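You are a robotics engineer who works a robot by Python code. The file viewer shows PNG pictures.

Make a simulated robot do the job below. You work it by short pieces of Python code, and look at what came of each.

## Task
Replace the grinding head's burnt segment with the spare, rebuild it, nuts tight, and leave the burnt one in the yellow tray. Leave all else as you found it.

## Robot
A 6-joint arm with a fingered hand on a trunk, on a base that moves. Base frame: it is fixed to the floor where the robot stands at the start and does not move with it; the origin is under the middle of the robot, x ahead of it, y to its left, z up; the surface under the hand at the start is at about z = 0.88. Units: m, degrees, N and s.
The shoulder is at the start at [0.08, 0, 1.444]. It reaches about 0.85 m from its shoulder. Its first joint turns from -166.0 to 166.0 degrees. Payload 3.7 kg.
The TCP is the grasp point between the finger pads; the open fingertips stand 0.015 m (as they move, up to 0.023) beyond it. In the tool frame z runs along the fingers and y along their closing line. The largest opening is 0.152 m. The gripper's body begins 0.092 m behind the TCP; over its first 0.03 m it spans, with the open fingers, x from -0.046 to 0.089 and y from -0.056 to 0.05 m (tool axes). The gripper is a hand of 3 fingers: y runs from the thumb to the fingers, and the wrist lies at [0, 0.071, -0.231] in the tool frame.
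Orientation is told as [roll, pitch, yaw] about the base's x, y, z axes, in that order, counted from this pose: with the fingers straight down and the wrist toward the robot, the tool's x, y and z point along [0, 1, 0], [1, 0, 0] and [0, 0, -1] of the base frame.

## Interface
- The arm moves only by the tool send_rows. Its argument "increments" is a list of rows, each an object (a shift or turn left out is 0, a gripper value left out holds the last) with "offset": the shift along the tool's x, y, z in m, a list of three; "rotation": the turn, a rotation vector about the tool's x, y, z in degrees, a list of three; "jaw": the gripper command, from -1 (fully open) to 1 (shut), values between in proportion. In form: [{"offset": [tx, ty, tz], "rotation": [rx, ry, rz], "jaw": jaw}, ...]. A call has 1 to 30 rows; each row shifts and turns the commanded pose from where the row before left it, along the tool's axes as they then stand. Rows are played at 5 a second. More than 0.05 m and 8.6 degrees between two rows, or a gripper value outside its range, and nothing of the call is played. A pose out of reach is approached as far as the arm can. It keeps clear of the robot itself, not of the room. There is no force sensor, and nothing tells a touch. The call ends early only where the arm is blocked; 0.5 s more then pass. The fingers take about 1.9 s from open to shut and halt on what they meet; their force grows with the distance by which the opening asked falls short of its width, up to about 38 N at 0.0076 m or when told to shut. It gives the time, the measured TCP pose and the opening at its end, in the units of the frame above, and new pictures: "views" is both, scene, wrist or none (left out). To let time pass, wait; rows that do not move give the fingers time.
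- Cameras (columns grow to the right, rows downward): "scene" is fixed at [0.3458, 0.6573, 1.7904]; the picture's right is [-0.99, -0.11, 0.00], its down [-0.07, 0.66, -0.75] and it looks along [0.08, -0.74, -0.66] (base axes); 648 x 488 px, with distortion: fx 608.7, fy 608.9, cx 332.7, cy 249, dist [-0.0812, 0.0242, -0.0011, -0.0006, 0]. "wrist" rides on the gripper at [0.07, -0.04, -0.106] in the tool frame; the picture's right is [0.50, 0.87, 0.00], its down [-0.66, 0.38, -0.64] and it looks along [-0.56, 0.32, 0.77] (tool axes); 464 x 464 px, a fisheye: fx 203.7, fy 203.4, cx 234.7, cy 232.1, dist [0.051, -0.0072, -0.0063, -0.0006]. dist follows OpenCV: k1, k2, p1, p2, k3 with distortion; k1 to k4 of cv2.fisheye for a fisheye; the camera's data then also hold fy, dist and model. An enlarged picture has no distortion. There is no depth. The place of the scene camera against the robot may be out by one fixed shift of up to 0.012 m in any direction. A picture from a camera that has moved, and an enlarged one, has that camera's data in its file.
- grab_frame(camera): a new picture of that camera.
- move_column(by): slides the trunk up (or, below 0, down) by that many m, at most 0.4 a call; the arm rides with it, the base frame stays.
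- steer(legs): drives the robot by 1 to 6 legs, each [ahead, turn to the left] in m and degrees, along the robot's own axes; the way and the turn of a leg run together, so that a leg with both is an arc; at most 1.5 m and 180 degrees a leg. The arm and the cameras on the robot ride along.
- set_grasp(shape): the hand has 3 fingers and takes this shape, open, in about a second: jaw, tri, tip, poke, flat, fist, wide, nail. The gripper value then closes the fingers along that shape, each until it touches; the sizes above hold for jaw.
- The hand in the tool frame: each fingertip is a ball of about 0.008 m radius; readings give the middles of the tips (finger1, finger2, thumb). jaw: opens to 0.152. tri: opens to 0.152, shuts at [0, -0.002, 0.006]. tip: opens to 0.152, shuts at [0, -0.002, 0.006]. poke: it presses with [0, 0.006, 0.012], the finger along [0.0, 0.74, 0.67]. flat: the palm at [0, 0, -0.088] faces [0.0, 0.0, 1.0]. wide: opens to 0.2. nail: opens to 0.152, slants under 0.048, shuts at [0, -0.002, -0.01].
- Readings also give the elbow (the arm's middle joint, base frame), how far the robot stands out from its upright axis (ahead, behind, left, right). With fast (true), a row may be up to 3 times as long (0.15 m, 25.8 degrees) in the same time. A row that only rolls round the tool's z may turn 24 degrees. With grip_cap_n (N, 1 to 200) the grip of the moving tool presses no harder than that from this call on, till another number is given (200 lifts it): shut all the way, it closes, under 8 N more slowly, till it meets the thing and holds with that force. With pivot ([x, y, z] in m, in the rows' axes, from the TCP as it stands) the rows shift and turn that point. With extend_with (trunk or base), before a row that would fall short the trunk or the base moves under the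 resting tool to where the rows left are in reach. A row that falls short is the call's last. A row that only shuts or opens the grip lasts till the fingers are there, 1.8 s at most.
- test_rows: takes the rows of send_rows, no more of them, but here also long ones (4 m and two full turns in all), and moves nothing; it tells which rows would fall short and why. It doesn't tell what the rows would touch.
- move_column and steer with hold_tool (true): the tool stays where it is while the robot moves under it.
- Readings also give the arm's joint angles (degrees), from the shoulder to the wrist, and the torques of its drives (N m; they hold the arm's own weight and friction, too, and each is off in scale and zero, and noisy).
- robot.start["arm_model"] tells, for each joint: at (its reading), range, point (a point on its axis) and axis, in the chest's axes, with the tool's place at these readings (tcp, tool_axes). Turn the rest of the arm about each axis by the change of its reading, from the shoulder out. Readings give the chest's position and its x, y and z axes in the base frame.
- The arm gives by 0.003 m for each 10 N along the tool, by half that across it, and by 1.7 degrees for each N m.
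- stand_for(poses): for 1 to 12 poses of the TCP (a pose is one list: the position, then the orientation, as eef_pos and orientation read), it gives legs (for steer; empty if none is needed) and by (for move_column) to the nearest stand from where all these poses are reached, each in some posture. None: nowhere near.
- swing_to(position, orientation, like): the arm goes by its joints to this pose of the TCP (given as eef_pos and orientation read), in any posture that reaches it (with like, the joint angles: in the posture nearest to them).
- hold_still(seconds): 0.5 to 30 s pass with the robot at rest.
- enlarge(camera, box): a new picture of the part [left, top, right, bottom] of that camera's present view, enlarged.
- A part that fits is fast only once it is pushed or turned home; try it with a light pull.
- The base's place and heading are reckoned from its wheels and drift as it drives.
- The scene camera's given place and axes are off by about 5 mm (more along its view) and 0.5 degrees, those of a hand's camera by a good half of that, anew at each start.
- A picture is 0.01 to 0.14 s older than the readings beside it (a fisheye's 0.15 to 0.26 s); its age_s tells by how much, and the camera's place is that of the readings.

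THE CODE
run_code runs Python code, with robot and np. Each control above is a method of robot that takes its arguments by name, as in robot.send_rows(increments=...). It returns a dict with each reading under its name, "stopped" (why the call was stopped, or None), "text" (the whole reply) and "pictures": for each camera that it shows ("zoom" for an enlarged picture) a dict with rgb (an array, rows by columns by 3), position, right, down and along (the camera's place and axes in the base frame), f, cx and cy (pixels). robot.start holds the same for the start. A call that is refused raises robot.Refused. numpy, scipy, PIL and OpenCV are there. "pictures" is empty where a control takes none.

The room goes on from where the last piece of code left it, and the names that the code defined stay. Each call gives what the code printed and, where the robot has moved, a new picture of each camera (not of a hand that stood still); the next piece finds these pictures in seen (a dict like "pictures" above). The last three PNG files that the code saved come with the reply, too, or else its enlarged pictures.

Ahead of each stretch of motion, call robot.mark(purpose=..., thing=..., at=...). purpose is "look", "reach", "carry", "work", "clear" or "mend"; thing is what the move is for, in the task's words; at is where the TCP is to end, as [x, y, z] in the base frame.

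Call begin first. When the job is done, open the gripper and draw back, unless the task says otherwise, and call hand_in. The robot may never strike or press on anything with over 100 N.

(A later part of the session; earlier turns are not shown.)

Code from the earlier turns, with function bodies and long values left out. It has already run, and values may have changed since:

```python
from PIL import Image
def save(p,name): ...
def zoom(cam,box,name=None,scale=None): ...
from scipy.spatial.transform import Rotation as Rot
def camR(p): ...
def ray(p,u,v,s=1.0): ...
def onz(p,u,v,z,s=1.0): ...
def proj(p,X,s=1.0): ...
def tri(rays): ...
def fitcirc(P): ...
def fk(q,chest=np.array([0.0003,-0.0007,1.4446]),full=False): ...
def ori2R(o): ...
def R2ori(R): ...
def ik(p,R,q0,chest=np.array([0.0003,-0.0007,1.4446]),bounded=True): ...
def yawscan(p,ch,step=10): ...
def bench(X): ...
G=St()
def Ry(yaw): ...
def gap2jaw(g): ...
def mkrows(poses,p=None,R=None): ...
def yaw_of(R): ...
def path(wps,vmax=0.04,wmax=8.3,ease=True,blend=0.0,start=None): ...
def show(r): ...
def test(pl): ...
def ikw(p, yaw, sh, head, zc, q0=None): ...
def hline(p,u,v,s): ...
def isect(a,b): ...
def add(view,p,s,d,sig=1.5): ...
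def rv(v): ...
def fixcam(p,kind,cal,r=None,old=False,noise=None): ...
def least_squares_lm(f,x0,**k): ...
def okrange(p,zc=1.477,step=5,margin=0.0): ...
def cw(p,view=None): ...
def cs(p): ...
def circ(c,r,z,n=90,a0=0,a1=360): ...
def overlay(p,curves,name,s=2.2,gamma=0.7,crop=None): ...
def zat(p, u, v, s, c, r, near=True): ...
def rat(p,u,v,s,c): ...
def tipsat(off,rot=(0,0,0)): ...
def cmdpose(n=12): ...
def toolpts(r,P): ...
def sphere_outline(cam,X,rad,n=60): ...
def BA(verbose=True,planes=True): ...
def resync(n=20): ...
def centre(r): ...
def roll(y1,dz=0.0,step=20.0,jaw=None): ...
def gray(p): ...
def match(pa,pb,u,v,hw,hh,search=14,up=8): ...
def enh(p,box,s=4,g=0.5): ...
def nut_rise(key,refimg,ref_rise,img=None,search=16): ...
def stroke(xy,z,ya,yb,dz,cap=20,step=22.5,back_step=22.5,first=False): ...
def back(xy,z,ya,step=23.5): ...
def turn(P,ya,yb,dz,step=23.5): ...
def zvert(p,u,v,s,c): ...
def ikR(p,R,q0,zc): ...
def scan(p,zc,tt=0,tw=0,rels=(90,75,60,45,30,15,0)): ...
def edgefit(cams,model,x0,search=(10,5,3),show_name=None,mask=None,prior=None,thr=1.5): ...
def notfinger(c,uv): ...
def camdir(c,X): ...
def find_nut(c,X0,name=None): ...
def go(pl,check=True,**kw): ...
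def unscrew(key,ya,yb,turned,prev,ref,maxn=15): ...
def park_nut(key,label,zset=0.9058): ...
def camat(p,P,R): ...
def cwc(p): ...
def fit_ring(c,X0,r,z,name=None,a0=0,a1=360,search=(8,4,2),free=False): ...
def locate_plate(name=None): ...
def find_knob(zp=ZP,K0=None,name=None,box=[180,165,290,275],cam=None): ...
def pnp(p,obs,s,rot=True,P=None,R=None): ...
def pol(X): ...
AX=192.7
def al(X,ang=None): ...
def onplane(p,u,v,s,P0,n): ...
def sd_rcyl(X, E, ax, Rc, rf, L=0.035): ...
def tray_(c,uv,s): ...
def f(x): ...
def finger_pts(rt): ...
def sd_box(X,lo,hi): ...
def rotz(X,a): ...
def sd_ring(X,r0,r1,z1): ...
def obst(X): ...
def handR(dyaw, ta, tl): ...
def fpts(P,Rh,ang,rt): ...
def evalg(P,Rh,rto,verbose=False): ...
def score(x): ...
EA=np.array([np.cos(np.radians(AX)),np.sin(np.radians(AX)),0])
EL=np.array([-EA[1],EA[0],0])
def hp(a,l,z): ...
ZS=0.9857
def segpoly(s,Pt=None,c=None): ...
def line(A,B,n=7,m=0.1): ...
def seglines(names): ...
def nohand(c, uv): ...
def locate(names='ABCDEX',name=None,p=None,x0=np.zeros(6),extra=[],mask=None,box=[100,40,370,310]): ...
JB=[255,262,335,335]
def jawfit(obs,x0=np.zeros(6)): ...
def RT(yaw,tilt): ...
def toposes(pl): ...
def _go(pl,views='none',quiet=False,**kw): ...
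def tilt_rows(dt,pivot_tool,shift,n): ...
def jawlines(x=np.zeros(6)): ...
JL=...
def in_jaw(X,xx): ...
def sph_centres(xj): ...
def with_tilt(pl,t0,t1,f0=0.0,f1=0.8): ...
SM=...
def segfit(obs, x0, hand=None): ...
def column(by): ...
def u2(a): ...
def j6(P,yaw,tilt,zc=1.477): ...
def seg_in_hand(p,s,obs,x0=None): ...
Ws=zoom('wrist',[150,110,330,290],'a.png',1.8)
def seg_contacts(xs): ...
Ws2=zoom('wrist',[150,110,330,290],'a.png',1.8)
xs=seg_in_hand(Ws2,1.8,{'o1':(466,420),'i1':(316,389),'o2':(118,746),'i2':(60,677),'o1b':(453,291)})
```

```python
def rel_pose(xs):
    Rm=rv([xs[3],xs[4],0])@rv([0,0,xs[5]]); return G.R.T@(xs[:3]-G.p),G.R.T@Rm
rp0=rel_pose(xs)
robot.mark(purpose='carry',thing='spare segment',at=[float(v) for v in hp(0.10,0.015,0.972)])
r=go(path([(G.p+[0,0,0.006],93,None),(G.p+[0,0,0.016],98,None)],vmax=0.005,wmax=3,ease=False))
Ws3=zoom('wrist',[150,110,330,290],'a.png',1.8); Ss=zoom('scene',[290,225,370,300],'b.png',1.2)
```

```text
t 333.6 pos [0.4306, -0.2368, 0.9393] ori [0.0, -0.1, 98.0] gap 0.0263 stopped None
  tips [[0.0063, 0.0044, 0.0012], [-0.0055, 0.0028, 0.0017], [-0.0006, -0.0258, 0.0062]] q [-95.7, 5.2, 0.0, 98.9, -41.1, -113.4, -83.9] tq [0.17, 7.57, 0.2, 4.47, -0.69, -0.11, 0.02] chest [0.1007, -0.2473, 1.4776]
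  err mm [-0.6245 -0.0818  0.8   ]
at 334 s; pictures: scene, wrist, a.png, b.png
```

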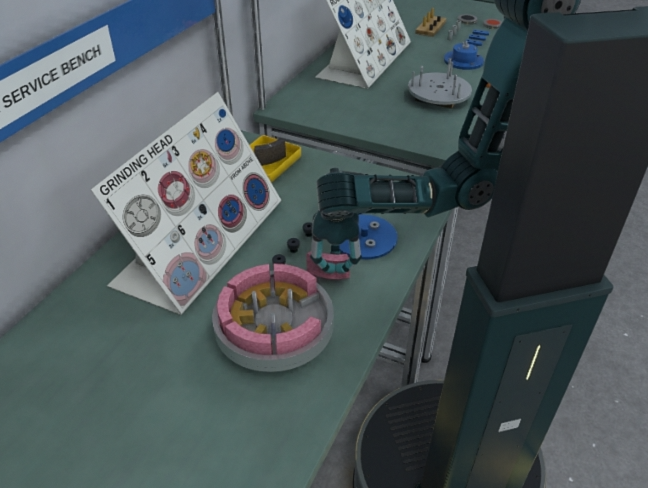

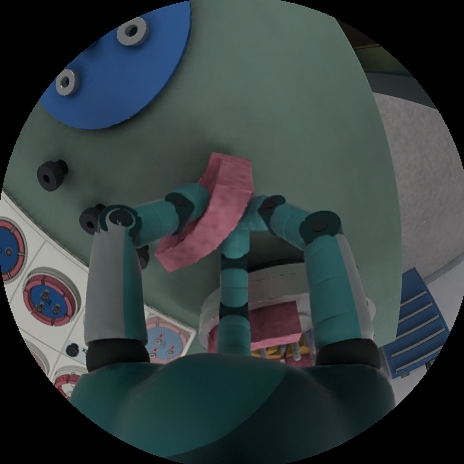

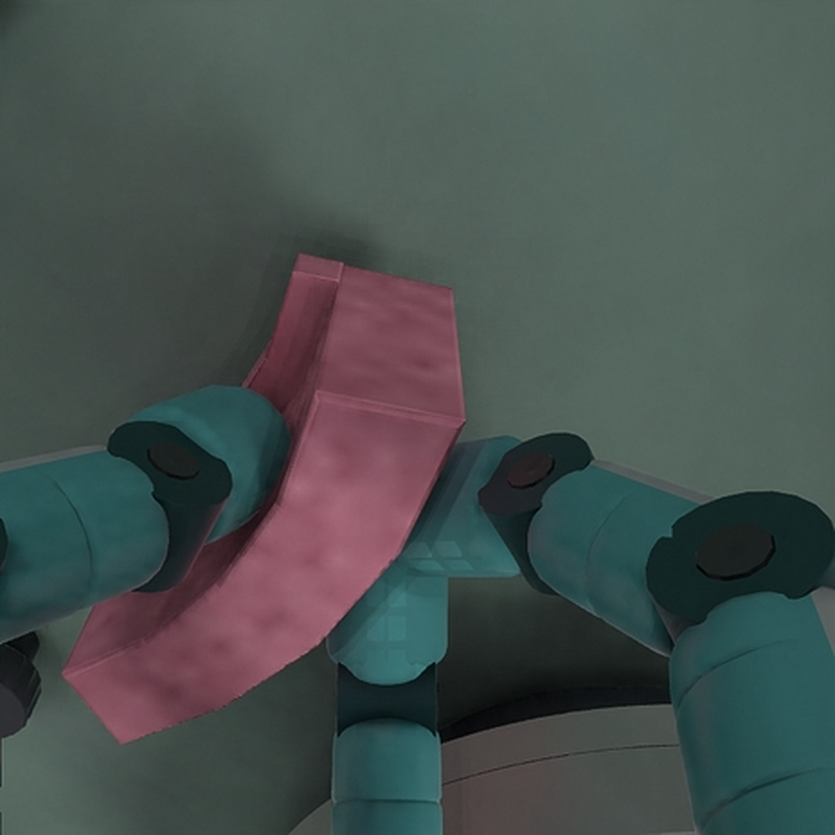

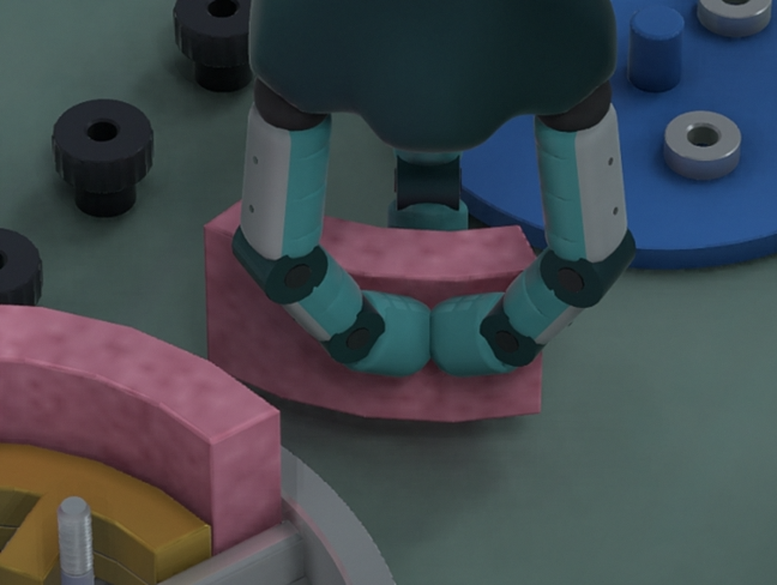

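```python
xs=seg_in_hand(Ws3,1.8,{'o1':(466,422),'i1':(317,391),'o2':(122,743),'i2':(62,675),'o1b':(453,290)})
rp=rel_pose(xs)
def yaw_tilt(R,near):
    y=R2ori(R)[2]; y+=360*round((near-y)/360); return y,Rot.from_matrix(Ry(y).T@R).as_rotvec(degrees=True)
def hand_for(mid,Rm,rp,near):
    R=Rm@rp[1].T; y,t=yaw_tilt(R,near); return np.array(mid)-R@rp[0],y,t
SEAT=hp(0.0866,0.0004,0.9357+0.025); RSEAT=rv([0,0,np.radians(AX)])
Ph,yh,th=hand_for(SEAT,RSEAT,rp,200); print(Ph,yh,th,j6(Ph,yh,th)[0],j6(Ph+[0,0,0.06],yh,th)[0])
T=Ph+[0,0,0.040]+0.004*EA
pl=path([((0.428,-0.235,0.98),114,None),((0.42,-0.22,1.028),134,None),((0.412,-0.16,1.04),178,None),(Ph+[0,0,0.062]+0.008*EA,yh,None),(T,yh,None)],vmax=0.025,wmax=8,blend=0.7)
pl=with_tilt(pl,G.tilt,th)
r=go(pl)
x=locate('ABCDE',x0=np.zeros(6),extra=JL,name='c.png'); xj=x.copy()
Ws4=zoom('wrist',[150,110,330,290],'a.png',1.8); Ss4=zoom('scene',[275,245,360,345],'b.png',1.4)
```

```text
middle [ 0.4456 -0.2522  0.9266] tilt xy, yaw [ 1.9198  0.4863 85.7177] res [-0.5 -0.4  0.4  0.7 -0.5  1.3  0.5 -1.2  0.1 -0.5  0.7  0.2]
[ 0.4305 -0.1164  0.9719] 204.97857883429765 [ 1.9688 -0.2145 -0.0037] [-104.5245   -0.886     0.      112.7121   -8.1086  -70.5997 -168.3909] [-104.5253    2.7907    0.      122.3931   -7.6897  -83.832  -170.2689]
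t 337.3 pos [0.425, -0.1175, 1.0132] ori [0.0, 1.8, -155.0] gap 0.028 stopped None
  tips [[0.0074, 0.004, 0.0017], [-0.0055, 0.0028, 0.0017], [-0.0001, -0.0265, 0.0053]] q [-105.2, 0.7, 0.0, 120.2, -8.3, -80.0, -169.3] tq [0.84, 7.32, -0.16, 5.87, -0.08, 0.89, -0.01] chest [0.1008, -0.247, 1.4776]
  err mm [-1.5741 -0.2508  1.2662]
true-cmd mm [-2.5881  1.318   1.2273] deg [-0.4805 -0.1682  0.0716] fit 0.22 153 157  TCP(a,l,z) [0.1076 0.0141 1.0132]
at 337 s; pictures: scene, wrist, c.png, a.png, b.png
```

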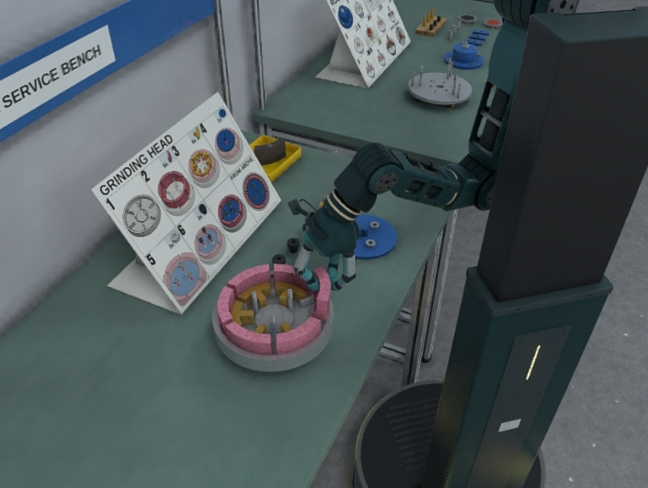

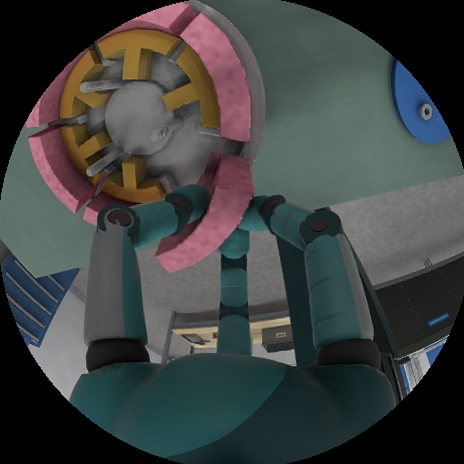

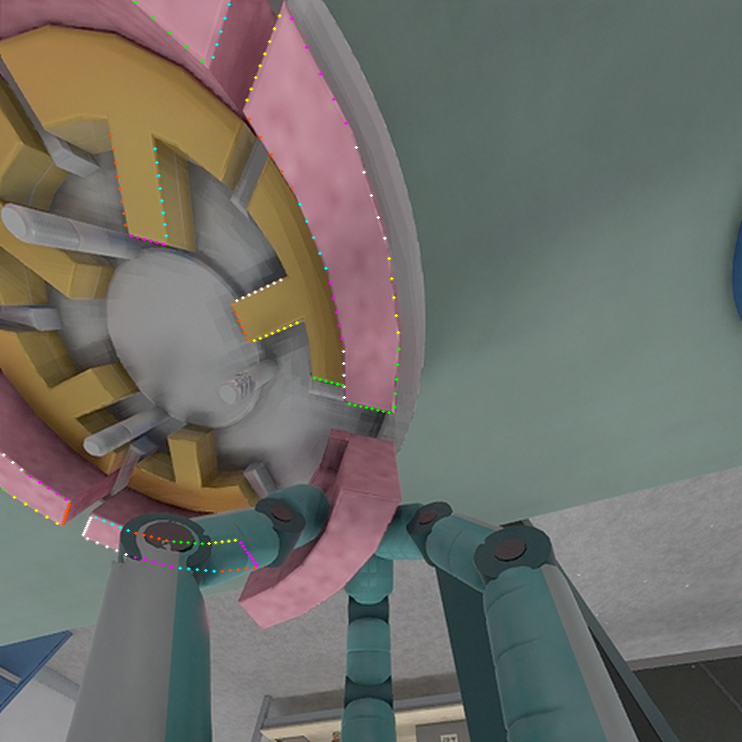

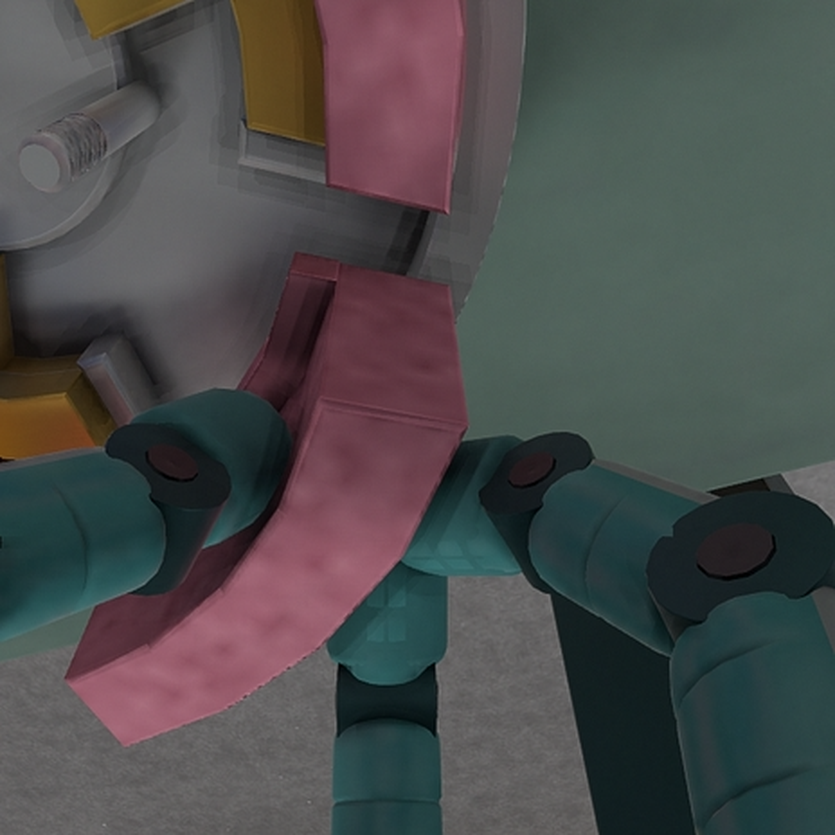

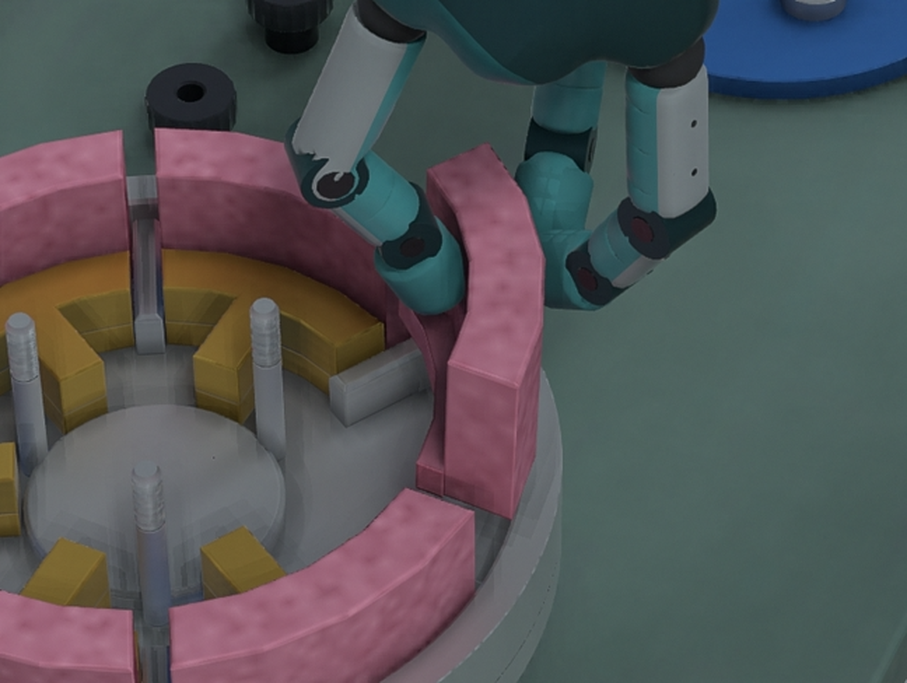

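```python
def spare_pose(Wp_,wobs,Sp_,sobs,sw=1.8,ss=1.4,x0=np.array([0,0,0.03,0,0,0])):
    cj=camat(Wp_,G.p+xj[:3],rv(xj[3:])@G.R); c2=cs(Sp_)
    return segfit([(cj,sw,k,v) for k,v in wobs.items()]+[(c2,ss,k,v) for k,v in sobs.items()],x0)
WO={'o1':(467,427),'i1':(320,399),'o2':(126,747),'i2':(66,680),'o1b':(451,286)}
xs=spare_pose(Ws4,WO,Ss4,{'o1':(491,144),'i1':(427,171),'o2':(518,387),'i2':(447,364),'o2b':(511,520)})
xs1=spare_pose(Ws4,WO,Ss4,{})
c2=cs(Ss4); print('wall',[pol(onz(c2,u,v,0.957,1.4)) for u,v in ((142,203),(300,690))])
cj=camat(Ws4,G.p+xj[:3],rv(xj[3:])@G.R); print('wall',[pol(onz(cj,u,v,z,1.8)) for u,v,z in ((430,215,0.957),(408,275,0.957),(418,215,0.9365),(397,268,0.9365),(449,213,ZS))],'divider',[al(onz(cj,u,v,0.950,1.8),AX+30).round(4) for u,v in ((240,160),(328,185),(248,128))])
```

```text
shift a,l,z mm [ 6.9812 -2.4236 39.789 ] rot a,l,z [ 0.5     1.9793 -0.0577] res [-1.9 -0.2 -0.4  0.4 -1.1 -3.9  0.2 -4.1 -4.7  3.1  0.1 -2.   3.8 -1.9  1.8 -0.8  3.2 -3.3  1.6 -1.9  0.   0.2 -0. ]
shift a,l,z mm [ 6.9061 -1.282  41.562 ] rot a,l,z [0.9189 1.6575 0.4275] res [ 1.1 -0.2 -0.9  0.3  0.1  0.1  0.  -0.5 -0.3  0.3  0.1  0.1  0. ]
wall [(np.float64(0.0993), np.float64(283.0), np.float64(0.957)), (np.float64(0.0929), np.float64(125.9), np.float64(0.957))]
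wall [(np.float64(0.0991), np.float64(221.0), np.float64(0.957)), (np.float64(0.0985), np.float64(214.0), np.float64(0.957)), (np.float64(0.0983), np.float64(217.9), np.float64(0.9365)), (np.float64(0.098), np.float64(210.8), np.float64(0.9365)), (np.float64(0.1), np.float64(225.5), np.float64(0.9857))] divider [array([ 0.0609, -0.0024,  0.95  ]), array([ 0.0785, -0.0033,  0.95  ]), array([0.062 , 0.0034, 0.95  ])]
at 337 s; pictures: none, as the robot has not moved
```

```python
BL=np.c_[EA,EL,[0,0,1.]]
def correct(xs,C,target,frac_rot=1.0):
    """hand pose that takes a held part from its fitted pose xs (about the point C, in slot axes) to the shift 'target' with no rotation"""
    cur=hp(*(np.array(C)+xs[:3])); new=hp(*(np.array(C)+np.array(target)))
    D=rv(-(BL@xs[3:])*frac_rot)
    P=new+D@(G.p-cur); y,t=yaw_tilt(D@G.R,G.yaw); return P,y,t
CSEG=[0.086,0,0.9607]
xa=xs1.copy(); xa[3:]=0.5*(xs[3:]+xs1[3:])
P,y,t=correct(xa,CSEG,[-0.0007,0.0003,0.0245]); print(P,y,t)
mid=P+[0,0,0.009]
r=go([(0.5*(G.p+mid),0.5*(G.yaw+y),None,0.5*(G.tilt+t)),(mid,y,None,t),(P+[0,0,0.003],y,None,t),(P,y,None,t)])
x=locate('ABCDE',x0=x,extra=JL); xj=x.copy()
Ws5=zoom('wrist',[150,110,330,290],'a.png',1.8); Ss5=zoom('scene',[275,245,360,345],'b.png',1.4)
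def track(pa,pb,obs,s,hw=9):
    out={}
    for k,(u,v) in obs.items():
        d,q=match(pa,pb,(u+0.5)/s-0.5,(v+0.5)/s-0.5,hw,hw,search=10,up=4); out[k]=(u+d[0]*s,v+d[1]*s); print(k,(d*s).round(1),q,end='; ')
    print(); return out
_=track(Ws4,Ws5,WO,1.8)
xs1=spare_pose(Ws5,WO,Ss5,{})
```

```text
[ 0.4346 -0.1171  0.995 ] 204.77196986419904 [ 0.3409 -1.2917 -0.0038]
t 338.6 pos [0.4351, -0.1156, 0.9953] ori [-1.3, 0.6, -155.0] gap 0.028 stopped None
  tips [[0.0074, 0.004, 0.0017], [-0.0055, 0.0028, 0.0017], [-0.0001, -0.0265, 0.0053]] q [-103.3, 1.6, 0.0, 115.4, -6.0, -76.8, -169.9] tq [0.05, 7.49, -0.3, 6.19, -0.14, 0.75, 0.05] chest [0.1007, -0.2472, 1.4776]
  err mm [0.4925 1.5437 0.2526]
true-cmd mm [-1.316   3.6538 -0.258 ] deg [-0.0679 -0.4478  0.0983] fit 0.23 147 158  TCP(a,l,z) [0.0979 0.0138 0.9948]
o1 [0. 0.] 0.961; i1 [0.  0.4] 0.986; o2 [ 0.  -0.4] 0.915; i2 [0.4 0. ] 0.928; o1b [0.  1.4] 0.565; 
shift a,l,z mm [-2.475  -1.7764 23.1048] rot a,l,z [-0.1326  0.2053  0.2598] res [ 1.1 -0.2 -0.9  0.3  0.1  0.1  0.  -0.5 -0.3  0.3 -0.   0.   0. ]
at 339 s; pictures: scene, wrist, a.png, b.png
```

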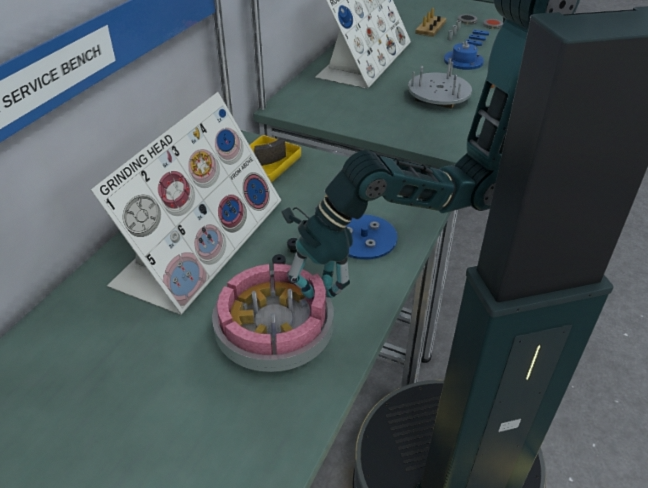

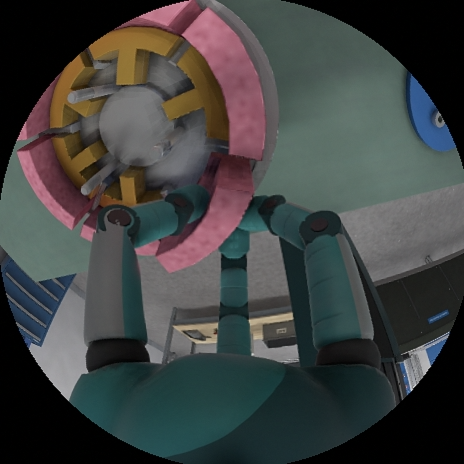

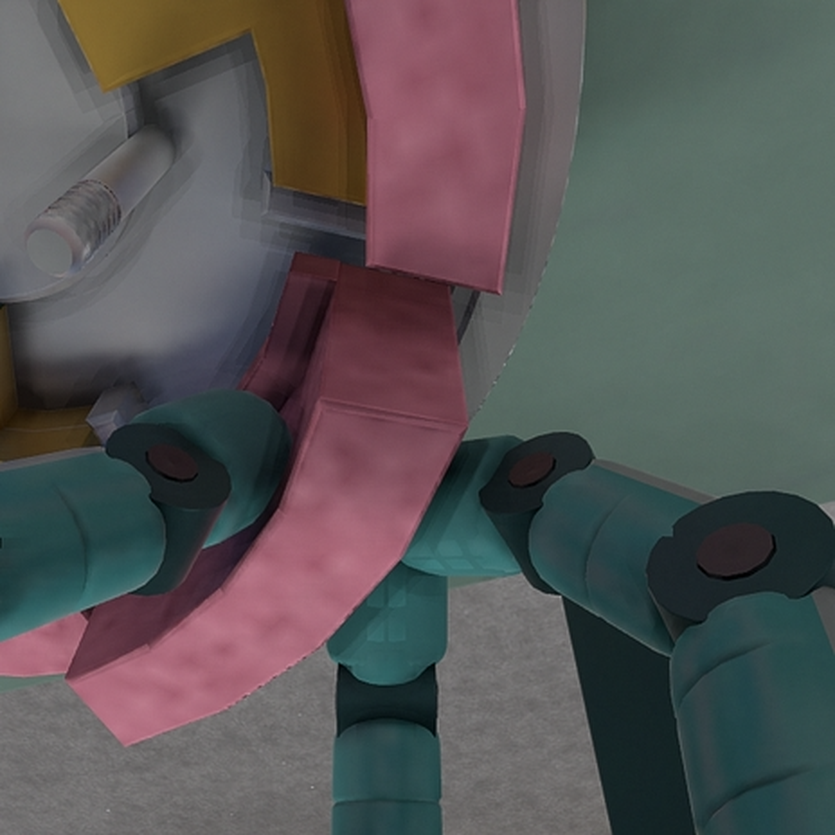

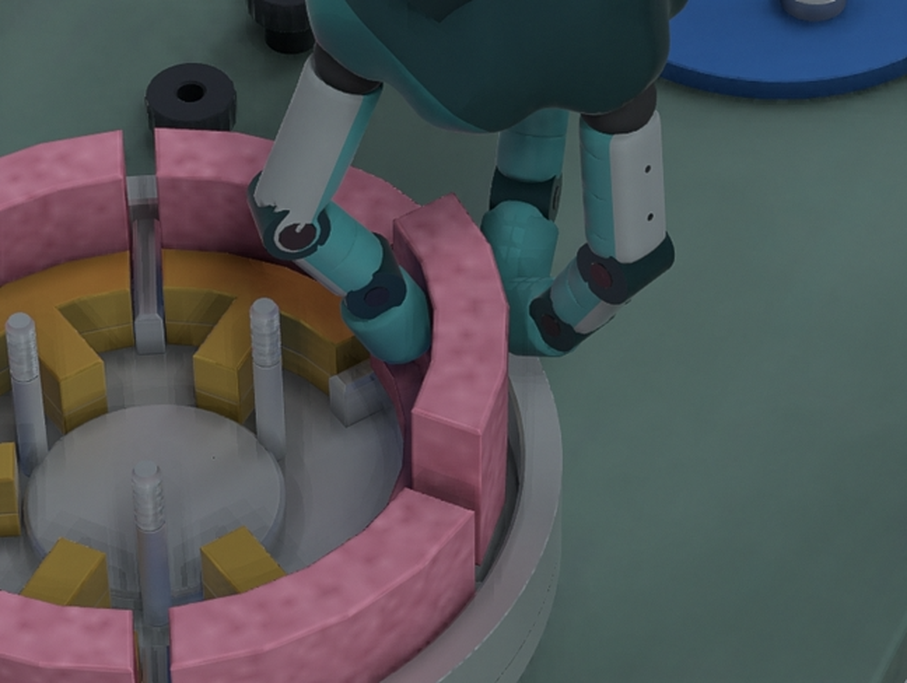

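```python
T=G.p+0.0014*EA+0.0021*EL
r=go([(T+[0,0,-0.002],G.yaw,None),(T+[0,0,-0.006],G.yaw,None)],quiet=True)
x=locate('ABCDE',x0=x,extra=JL); xj=x.copy()
Ws5=zoom('wrist',[150,110,330,290]); _=track(Ws4,Ws5,WO,1.8)
xs1=spare_pose(Ws5,WO,Ss5,{})
Ss5=zoom('scene',[275,260,350,345],'b.png',1.4)
```

```text
true-cmd mm [-0.6548  1.4678 -0.7679] deg [-0.0248 -0.5004  0.0426] fit 0.25 141 151  TCP(a,l,z) [0.0992 0.0182 0.9883]
o1 [0.4 0. ] 0.967; i1 [0.  0.4] 0.98; o2 [ 0.4 -0.4] 0.902; i2 [0.  0.9] 0.903; o1b [ 10.8 -12.6] 0.465; 
shift a,l,z mm [-1.2661  2.6096 16.6186] rot a,l,z [-0.1631  0.2662  0.2044] res [ 1.1 -0.2 -0.9  0.3  0.1  0.1  0.  -0.5 -0.3  0.3 -0.   0.   0. ]
at 339 s; pictures: scene, wrist, b.png
```

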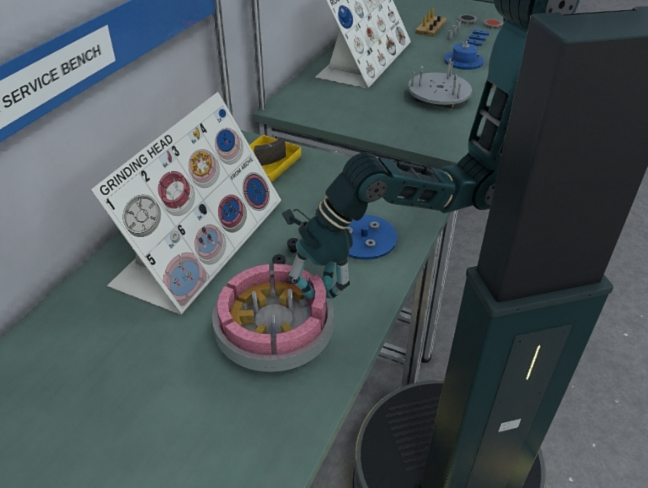

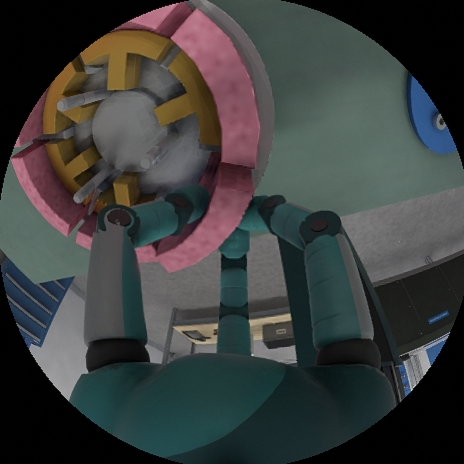

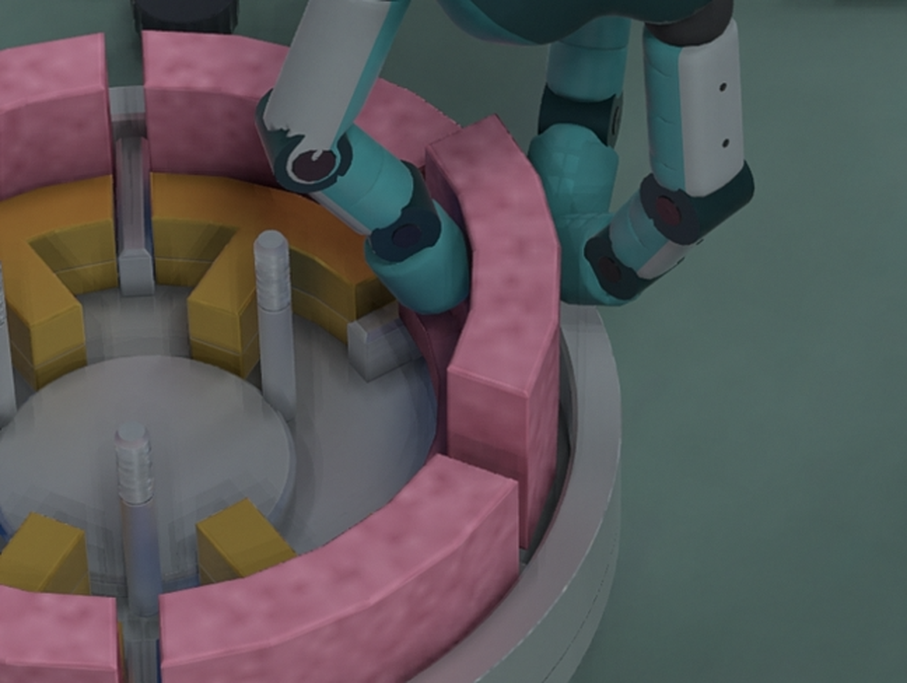

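```python
import inspect
Wt=zoom('wrist',[150,110,330,290],'a.png')
St=zoom('scene',JB,'b.png')
print(JB,WO)
x=locate('ABCDE',x0=x,extra=JL,name='c.png'); xj=x.copy()
print(spare_pose(Wt,WO,St,{}))
```

```text
[255, 262, 335, 335] {'o1': (467, 427), 'i1': (320, 399), 'o2': (126, 747), 'i2': (66, 680), 'o1b': (451, 286)}
true-cmd mm [-0.6597  1.4687 -0.8283] deg [-0.0154 -0.5414  0.0465] fit 0.24 139 151  TCP(a,l,z) [0.0992 0.0182 0.9882]
shift a,l,z mm [-1.2685  2.6067 16.5689] rot a,l,z [-0.1633  0.3083  0.2083] res [ 1.1 -0.2 -0.9  0.3  0.1  0.1  0.  -0.5 -0.3  0.3 -0.   0.   0. ]
[-0.0013  0.0026  0.0166 -0.0029  0.0054  0.0036]
at 339 s; pictures: a.png, b.png, c.png
```

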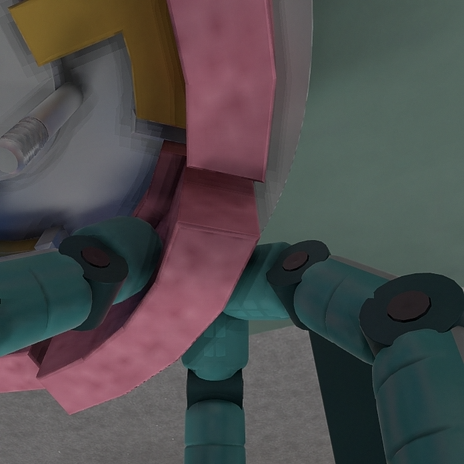

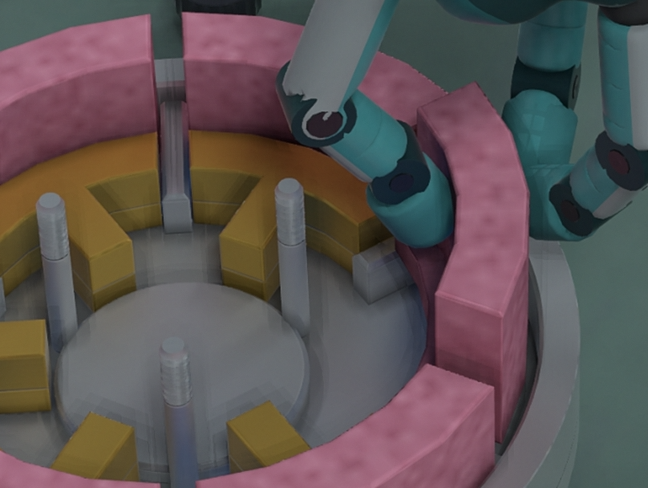

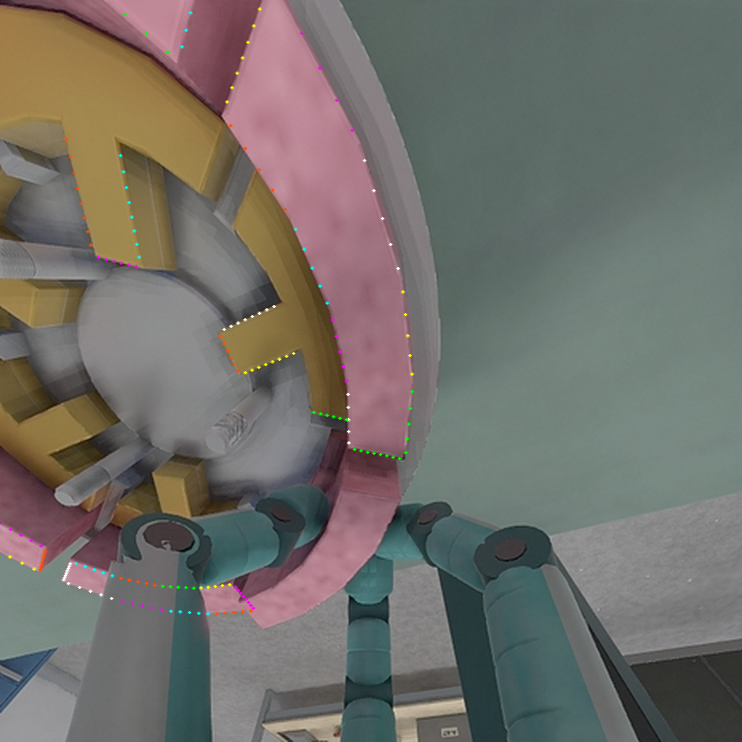

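```python
print(EA,EL, x[:3]@EA, x[:3]@EL, al(G.p))
r=robot.hold_still if False else None
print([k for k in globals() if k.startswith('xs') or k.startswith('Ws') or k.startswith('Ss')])
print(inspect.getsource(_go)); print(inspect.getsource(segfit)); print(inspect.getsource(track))
```

```text
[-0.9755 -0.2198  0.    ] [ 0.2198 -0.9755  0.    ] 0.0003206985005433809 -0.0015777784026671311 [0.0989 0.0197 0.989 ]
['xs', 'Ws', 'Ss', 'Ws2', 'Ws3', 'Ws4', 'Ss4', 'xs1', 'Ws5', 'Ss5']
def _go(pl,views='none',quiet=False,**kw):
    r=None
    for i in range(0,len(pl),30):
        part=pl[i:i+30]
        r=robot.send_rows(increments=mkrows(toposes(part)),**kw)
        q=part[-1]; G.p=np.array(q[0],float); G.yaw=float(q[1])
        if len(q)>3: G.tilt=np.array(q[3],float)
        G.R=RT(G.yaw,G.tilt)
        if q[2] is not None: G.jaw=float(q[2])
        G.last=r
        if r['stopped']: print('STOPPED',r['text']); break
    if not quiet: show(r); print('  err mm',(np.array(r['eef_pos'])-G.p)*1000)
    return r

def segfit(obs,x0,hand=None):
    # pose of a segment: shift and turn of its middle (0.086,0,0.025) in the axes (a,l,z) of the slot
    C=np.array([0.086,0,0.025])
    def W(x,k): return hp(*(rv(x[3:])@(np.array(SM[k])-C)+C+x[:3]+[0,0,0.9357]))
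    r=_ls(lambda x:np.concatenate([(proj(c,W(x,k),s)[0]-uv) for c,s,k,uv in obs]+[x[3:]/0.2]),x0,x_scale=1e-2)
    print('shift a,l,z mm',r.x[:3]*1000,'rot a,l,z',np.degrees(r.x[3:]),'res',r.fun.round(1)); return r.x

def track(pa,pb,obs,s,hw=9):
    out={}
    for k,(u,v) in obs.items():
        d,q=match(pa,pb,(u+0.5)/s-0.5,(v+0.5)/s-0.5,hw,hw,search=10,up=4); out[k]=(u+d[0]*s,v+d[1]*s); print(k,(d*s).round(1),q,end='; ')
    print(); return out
at 339 s; pictures: none, as the robot has not moved
```

```python
P=G.p+(-0.0024)*EL+0.0004*EA+np.array([0,0,-0.001])
robot.mark(purpose='carry',thing='spare segment',at=[float(v) for v in P+np.array([0,0,-0.016])])
r=go([(G.p+(P-G.p)*f,G.yaw,None) for f in (0.5,1.0)])
x=locate('ABCDE',x0=x,extra=JL); xj=x.copy()
Ws6=zoom('wrist',[150,110,330,290],'a.png'); Ss6=zoom('scene',JB,'b.png')
track(Ws5,Ws6,WO,1.8)
xs1=spare_pose(Ws6,WO,Ss6,{})
```

```text
t 340.4 pos [0.4331, -0.1177, 0.9866] ori [-1.3, 0.7, -155.0] gap 0.0277 stopped None
  tips [[0.0074, 0.004, 0.0017], [-0.0055, 0.0028, 0.0017], [-0.0001, -0.0265, 0.0053]] q [-103.1, 0.8, 0.0, 114.4, -5.9, -74.9, -169.8] tq [-0.87, 7.49, -0.57, 5.81, 0.07, 0.84, 0.1] chest [0.1005, -0.2475, 1.4776]
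  err mm [ 0.3145 -0.4532 -1.4474]
true-cmd mm [-1.032   1.3809 -1.9682] deg [-0.0463 -0.6326  0.1255] fit 0.24 138 144  TCP(a,l,z) [0.1    0.0158 0.9861]
o1 [0.4 0. ] 0.958; i1 [0.  0.9] 0.984; o2 [-0.4  0. ] 0.971; i2 [0. 0.] 0.996; o1b [-18.   11.7] 0.889; 
shift a,l,z mm [-0.4802  0.2002 14.4359] rot a,l,z [-0.1128  0.3902  0.2875] res [ 1.1 -0.2 -0.9  0.3  0.1  0.1  0.  -0.5 -0.3  0.3 -0.   0.   0. ]
at 340 s; pictures: scene, wrist, a.png, b.png
```

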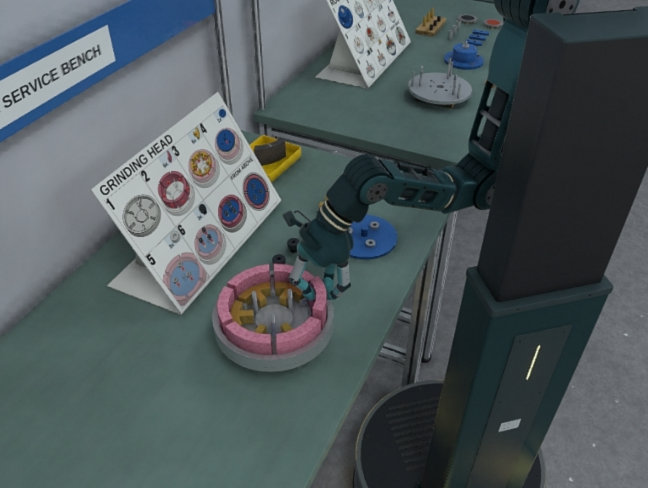

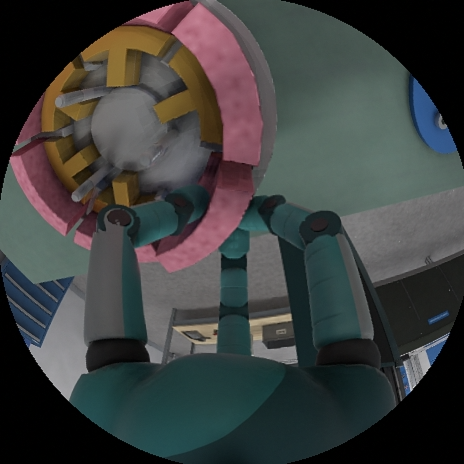

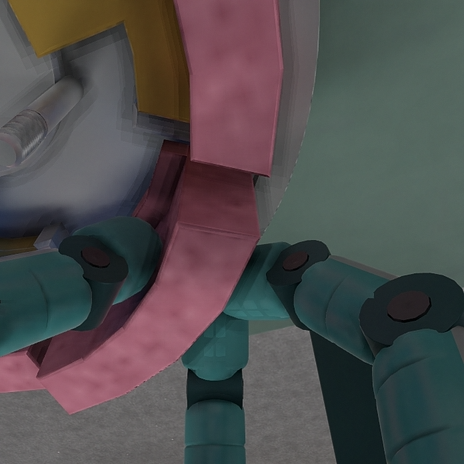

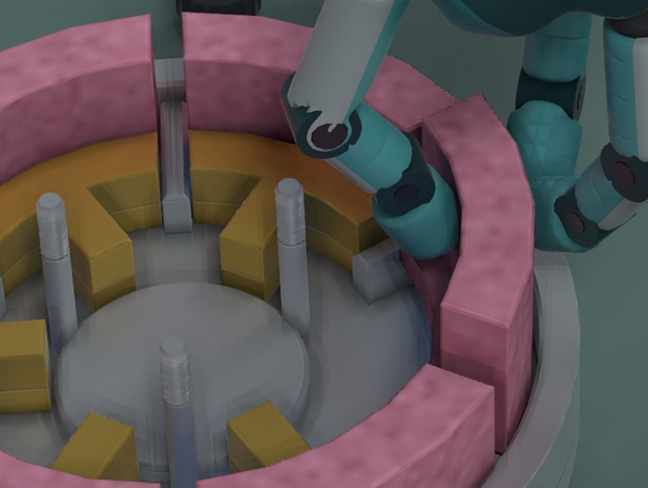

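```python
P=G.p+np.array([0,0,-0.0145])
robot.mark(purpose='carry',thing='spare segment',at=[float(v) for v in P])
r=go(path([(P,None,None)],vmax=0.004))
x=locate('ABCDE',x0=x,extra=JL); xj=x.copy()
Ws7=zoom('wrist',[150,110,330,290],'a.png'); Ss7=zoom('scene',JB,'b.png')
WO2=track(Ws6,Ws7,{k:v for k,v in WO.items() if k!='o1b'},1.8)
xs1=spare_pose(Ws7,WO,Ss7,{})
```

```text
t 342.1 pos [0.4329, -0.122, 0.9769] ori [-1.5, 0.9, -155.3] gap 0.0283 stopped None
  tips [[0.0083, 0.0052, 0.0018], [-0.0055, 0.0028, 0.0017], [-0.0001, -0.0265, 0.0053]] q [-102.6, 0.2, 0.0, 112.9, -5.6, -72.7, -169.8] tq [-2.71, 6.92, -0.06, 3.35, 1.51, 1.55, 0.65] chest [0.0989, -0.2511, 1.4768]
  err mm [ 0.1145 -4.7532  3.3526]
true-cmd mm [-0.0466  0.3541  0.6979] deg [1.1765 0.2221 0.2522] fit 0.63 80 118  TCP(a,l,z) [0.0992 0.017  0.9742]
o1 [ 7.2 -4. ] 0.764; i1 [ 7.2 18. ] 0.812; o2 [18.  -5.4] 0.626; i2 [-12.2 -18. ] 0.429; 
shift a,l,z mm [-1.0724  1.1246  2.8385] rot a,l,z [-1.4939 -0.173   0.4154] res [ 1.1 -0.2 -0.9  0.3  0.1  0.1  0.  -0.5 -0.3  0.3 -0.1 -0.   0. ]
at 342 s; pictures: scene, wrist, a.png, b.png
```

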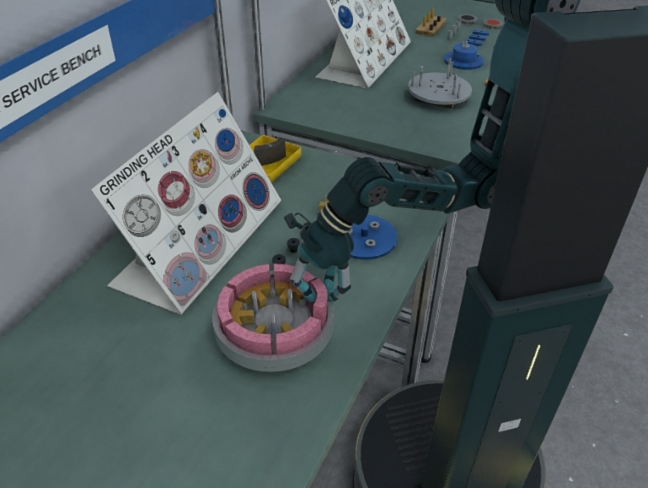

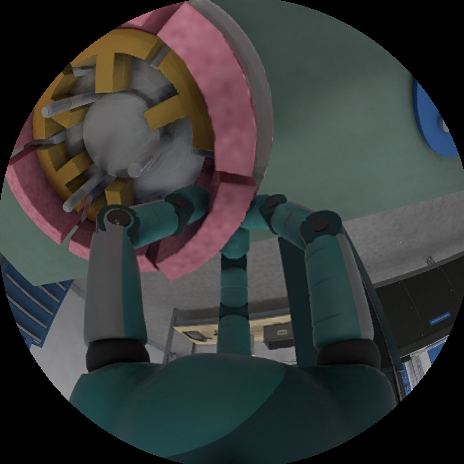

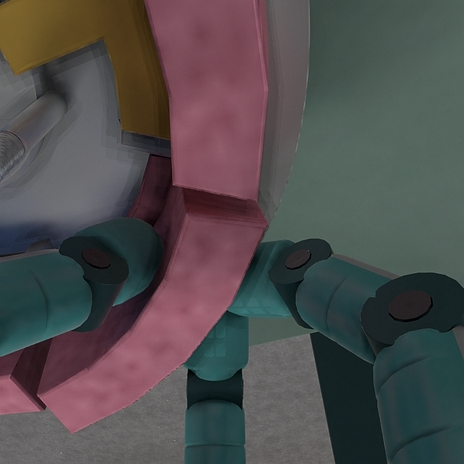

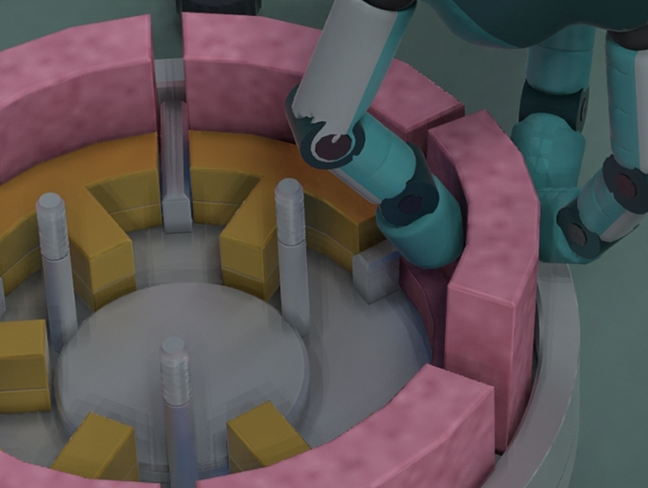

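```python
print(SM)
Sz=zoom('scene',[295,280,345,325],'a.png',1.6)
Wz=zoom('wrist',[120,200,220,300],'b.png',1.8)
Image.fromarray(Ws7['rgb']).resize((835,835),Image.LANCZOS).save('c.png')
```

```text
{'o1': (0.0885, 0.0453, 0.05), 'i1': (0.0715, 0.0355, 0.05), 'o2': (0.0885, -0.0453, 0.05), 'i2': (0.0715, -0.0355, 0.05), 'o1b': (0.0885, 0.0453, 0.0), 'o2b': (0.0885, -0.0453, 0.0), 'i1s': (0.0715, 0.0355, 0.009)}
at 342 s; pictures: a.png, b.png, c.png
```

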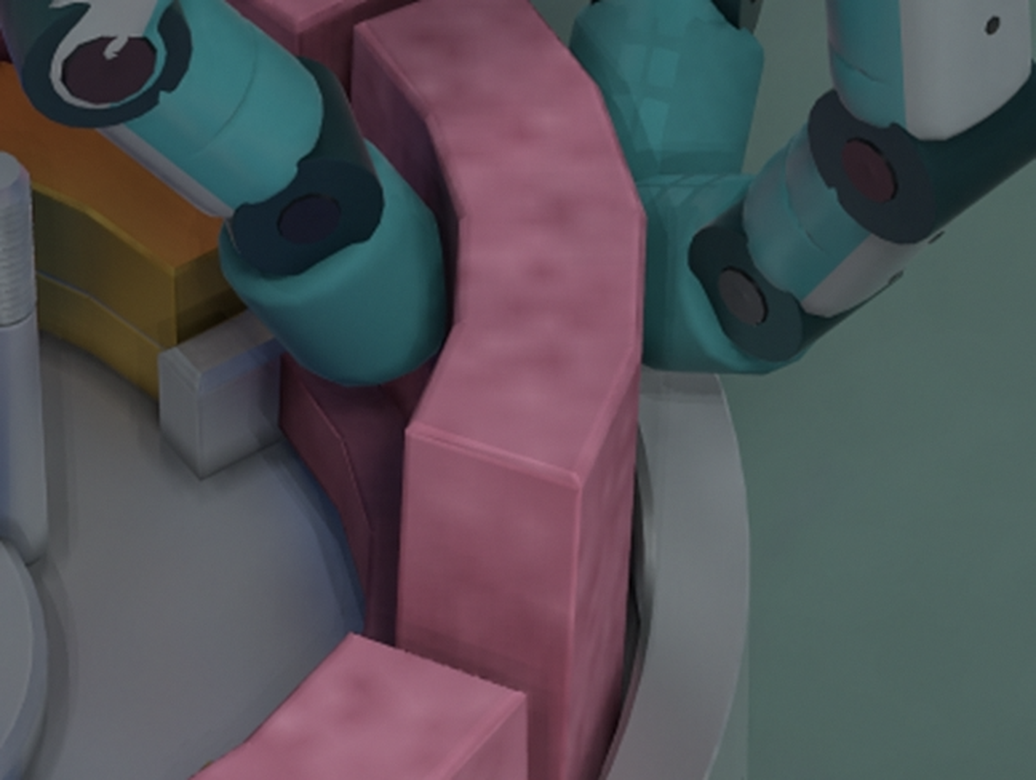

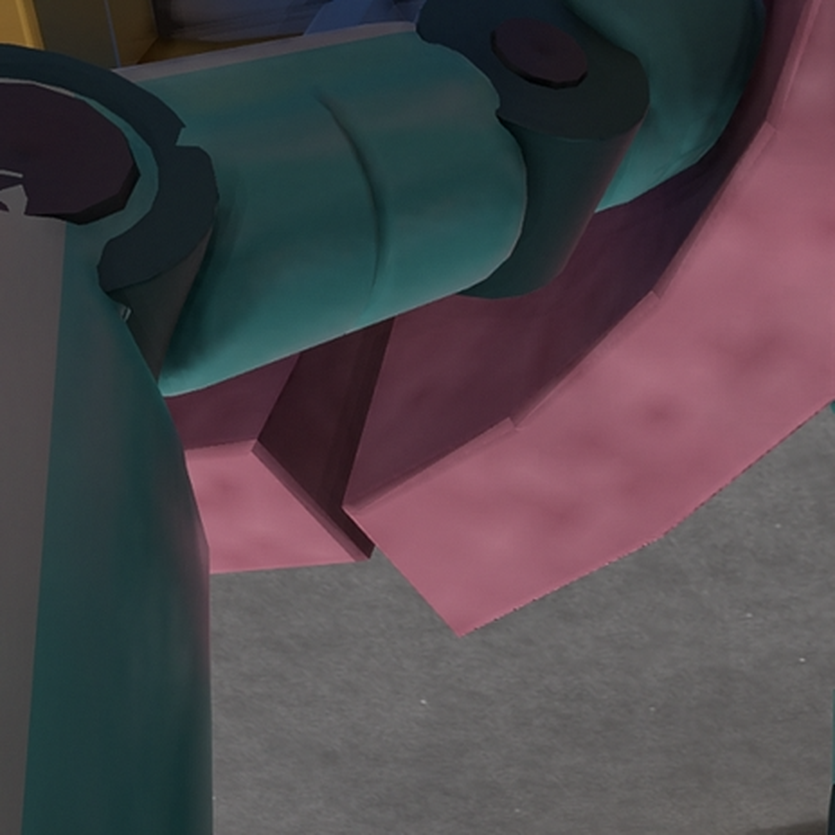

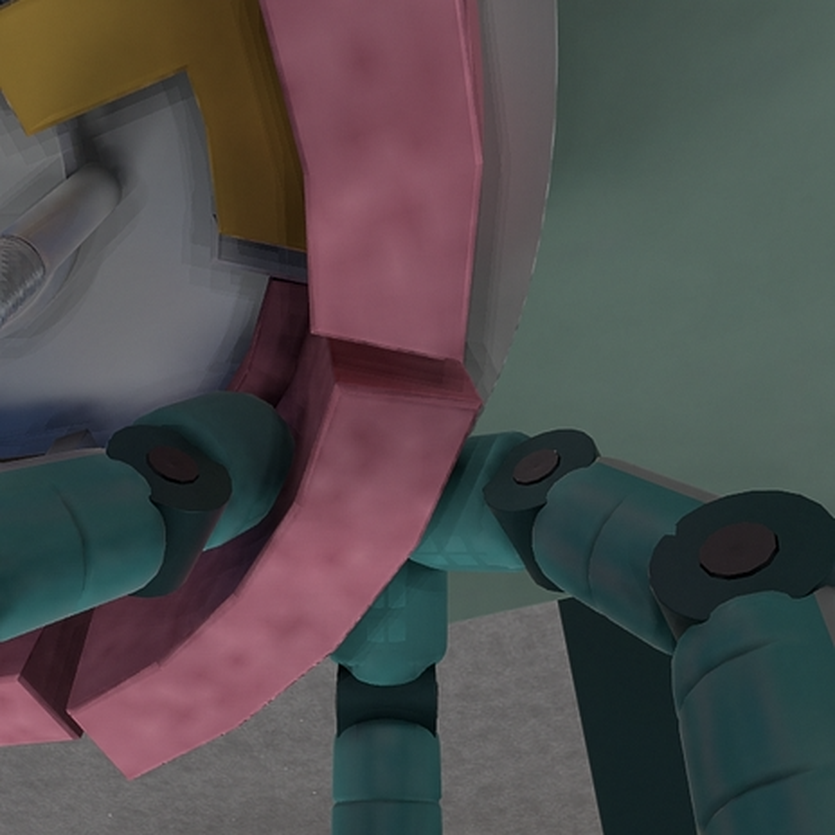

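```python
for x0 in [np.array([-0.001,0.001,0.002,0,-0.005,0]),np.array([0,-0.002,0.003,0,0,0]),x]:
    xx=locate('ABCDE',x0=x0,extra=JL); xx=locate('ABCDE',x0=xx,extra=JL,name='c.png')
```

```text
true-cmd mm [-0.1106  0.3099  0.8023] deg [1.1028 0.1651 0.2163] fit 0.52 87 116  TCP(a,l,z) [0.0993 0.017  0.9743]
true-cmd mm [-0.1095  0.1702  0.857 ] deg [1.1235 0.1737 0.2318] fit 0.53 85 120  TCP(a,l,z) [0.0993 0.0172 0.9744]
true-cmd mm [-1.1102 -2.6897  3.352 ] deg [ 0.437  -0.6407 -0.1077] fit 0.25 131 138  TCP(a,l,z) [0.1009 0.0197 0.9769]
true-cmd mm [-1.1242 -2.6813  3.3249] deg [ 0.446  -0.6606 -0.1139] fit 0.25 137 138  TCP(a,l,z) [0.1009 0.0197 0.9769]
true-cmd mm [-0.0784  0.0974  0.8246] deg [1.1565 0.1852 0.2503] fit 0.51 85 120  TCP(a,l,z) [0.0993 0.0172 0.9744]
true-cmd mm [-0.1568  0.0789  0.9792] deg [1.1212 0.1753 0.2281] fit 0.5 81 115  TCP(a,l,z) [0.0994 0.0172 0.9745]
at 342 s; pictures: c.png
```

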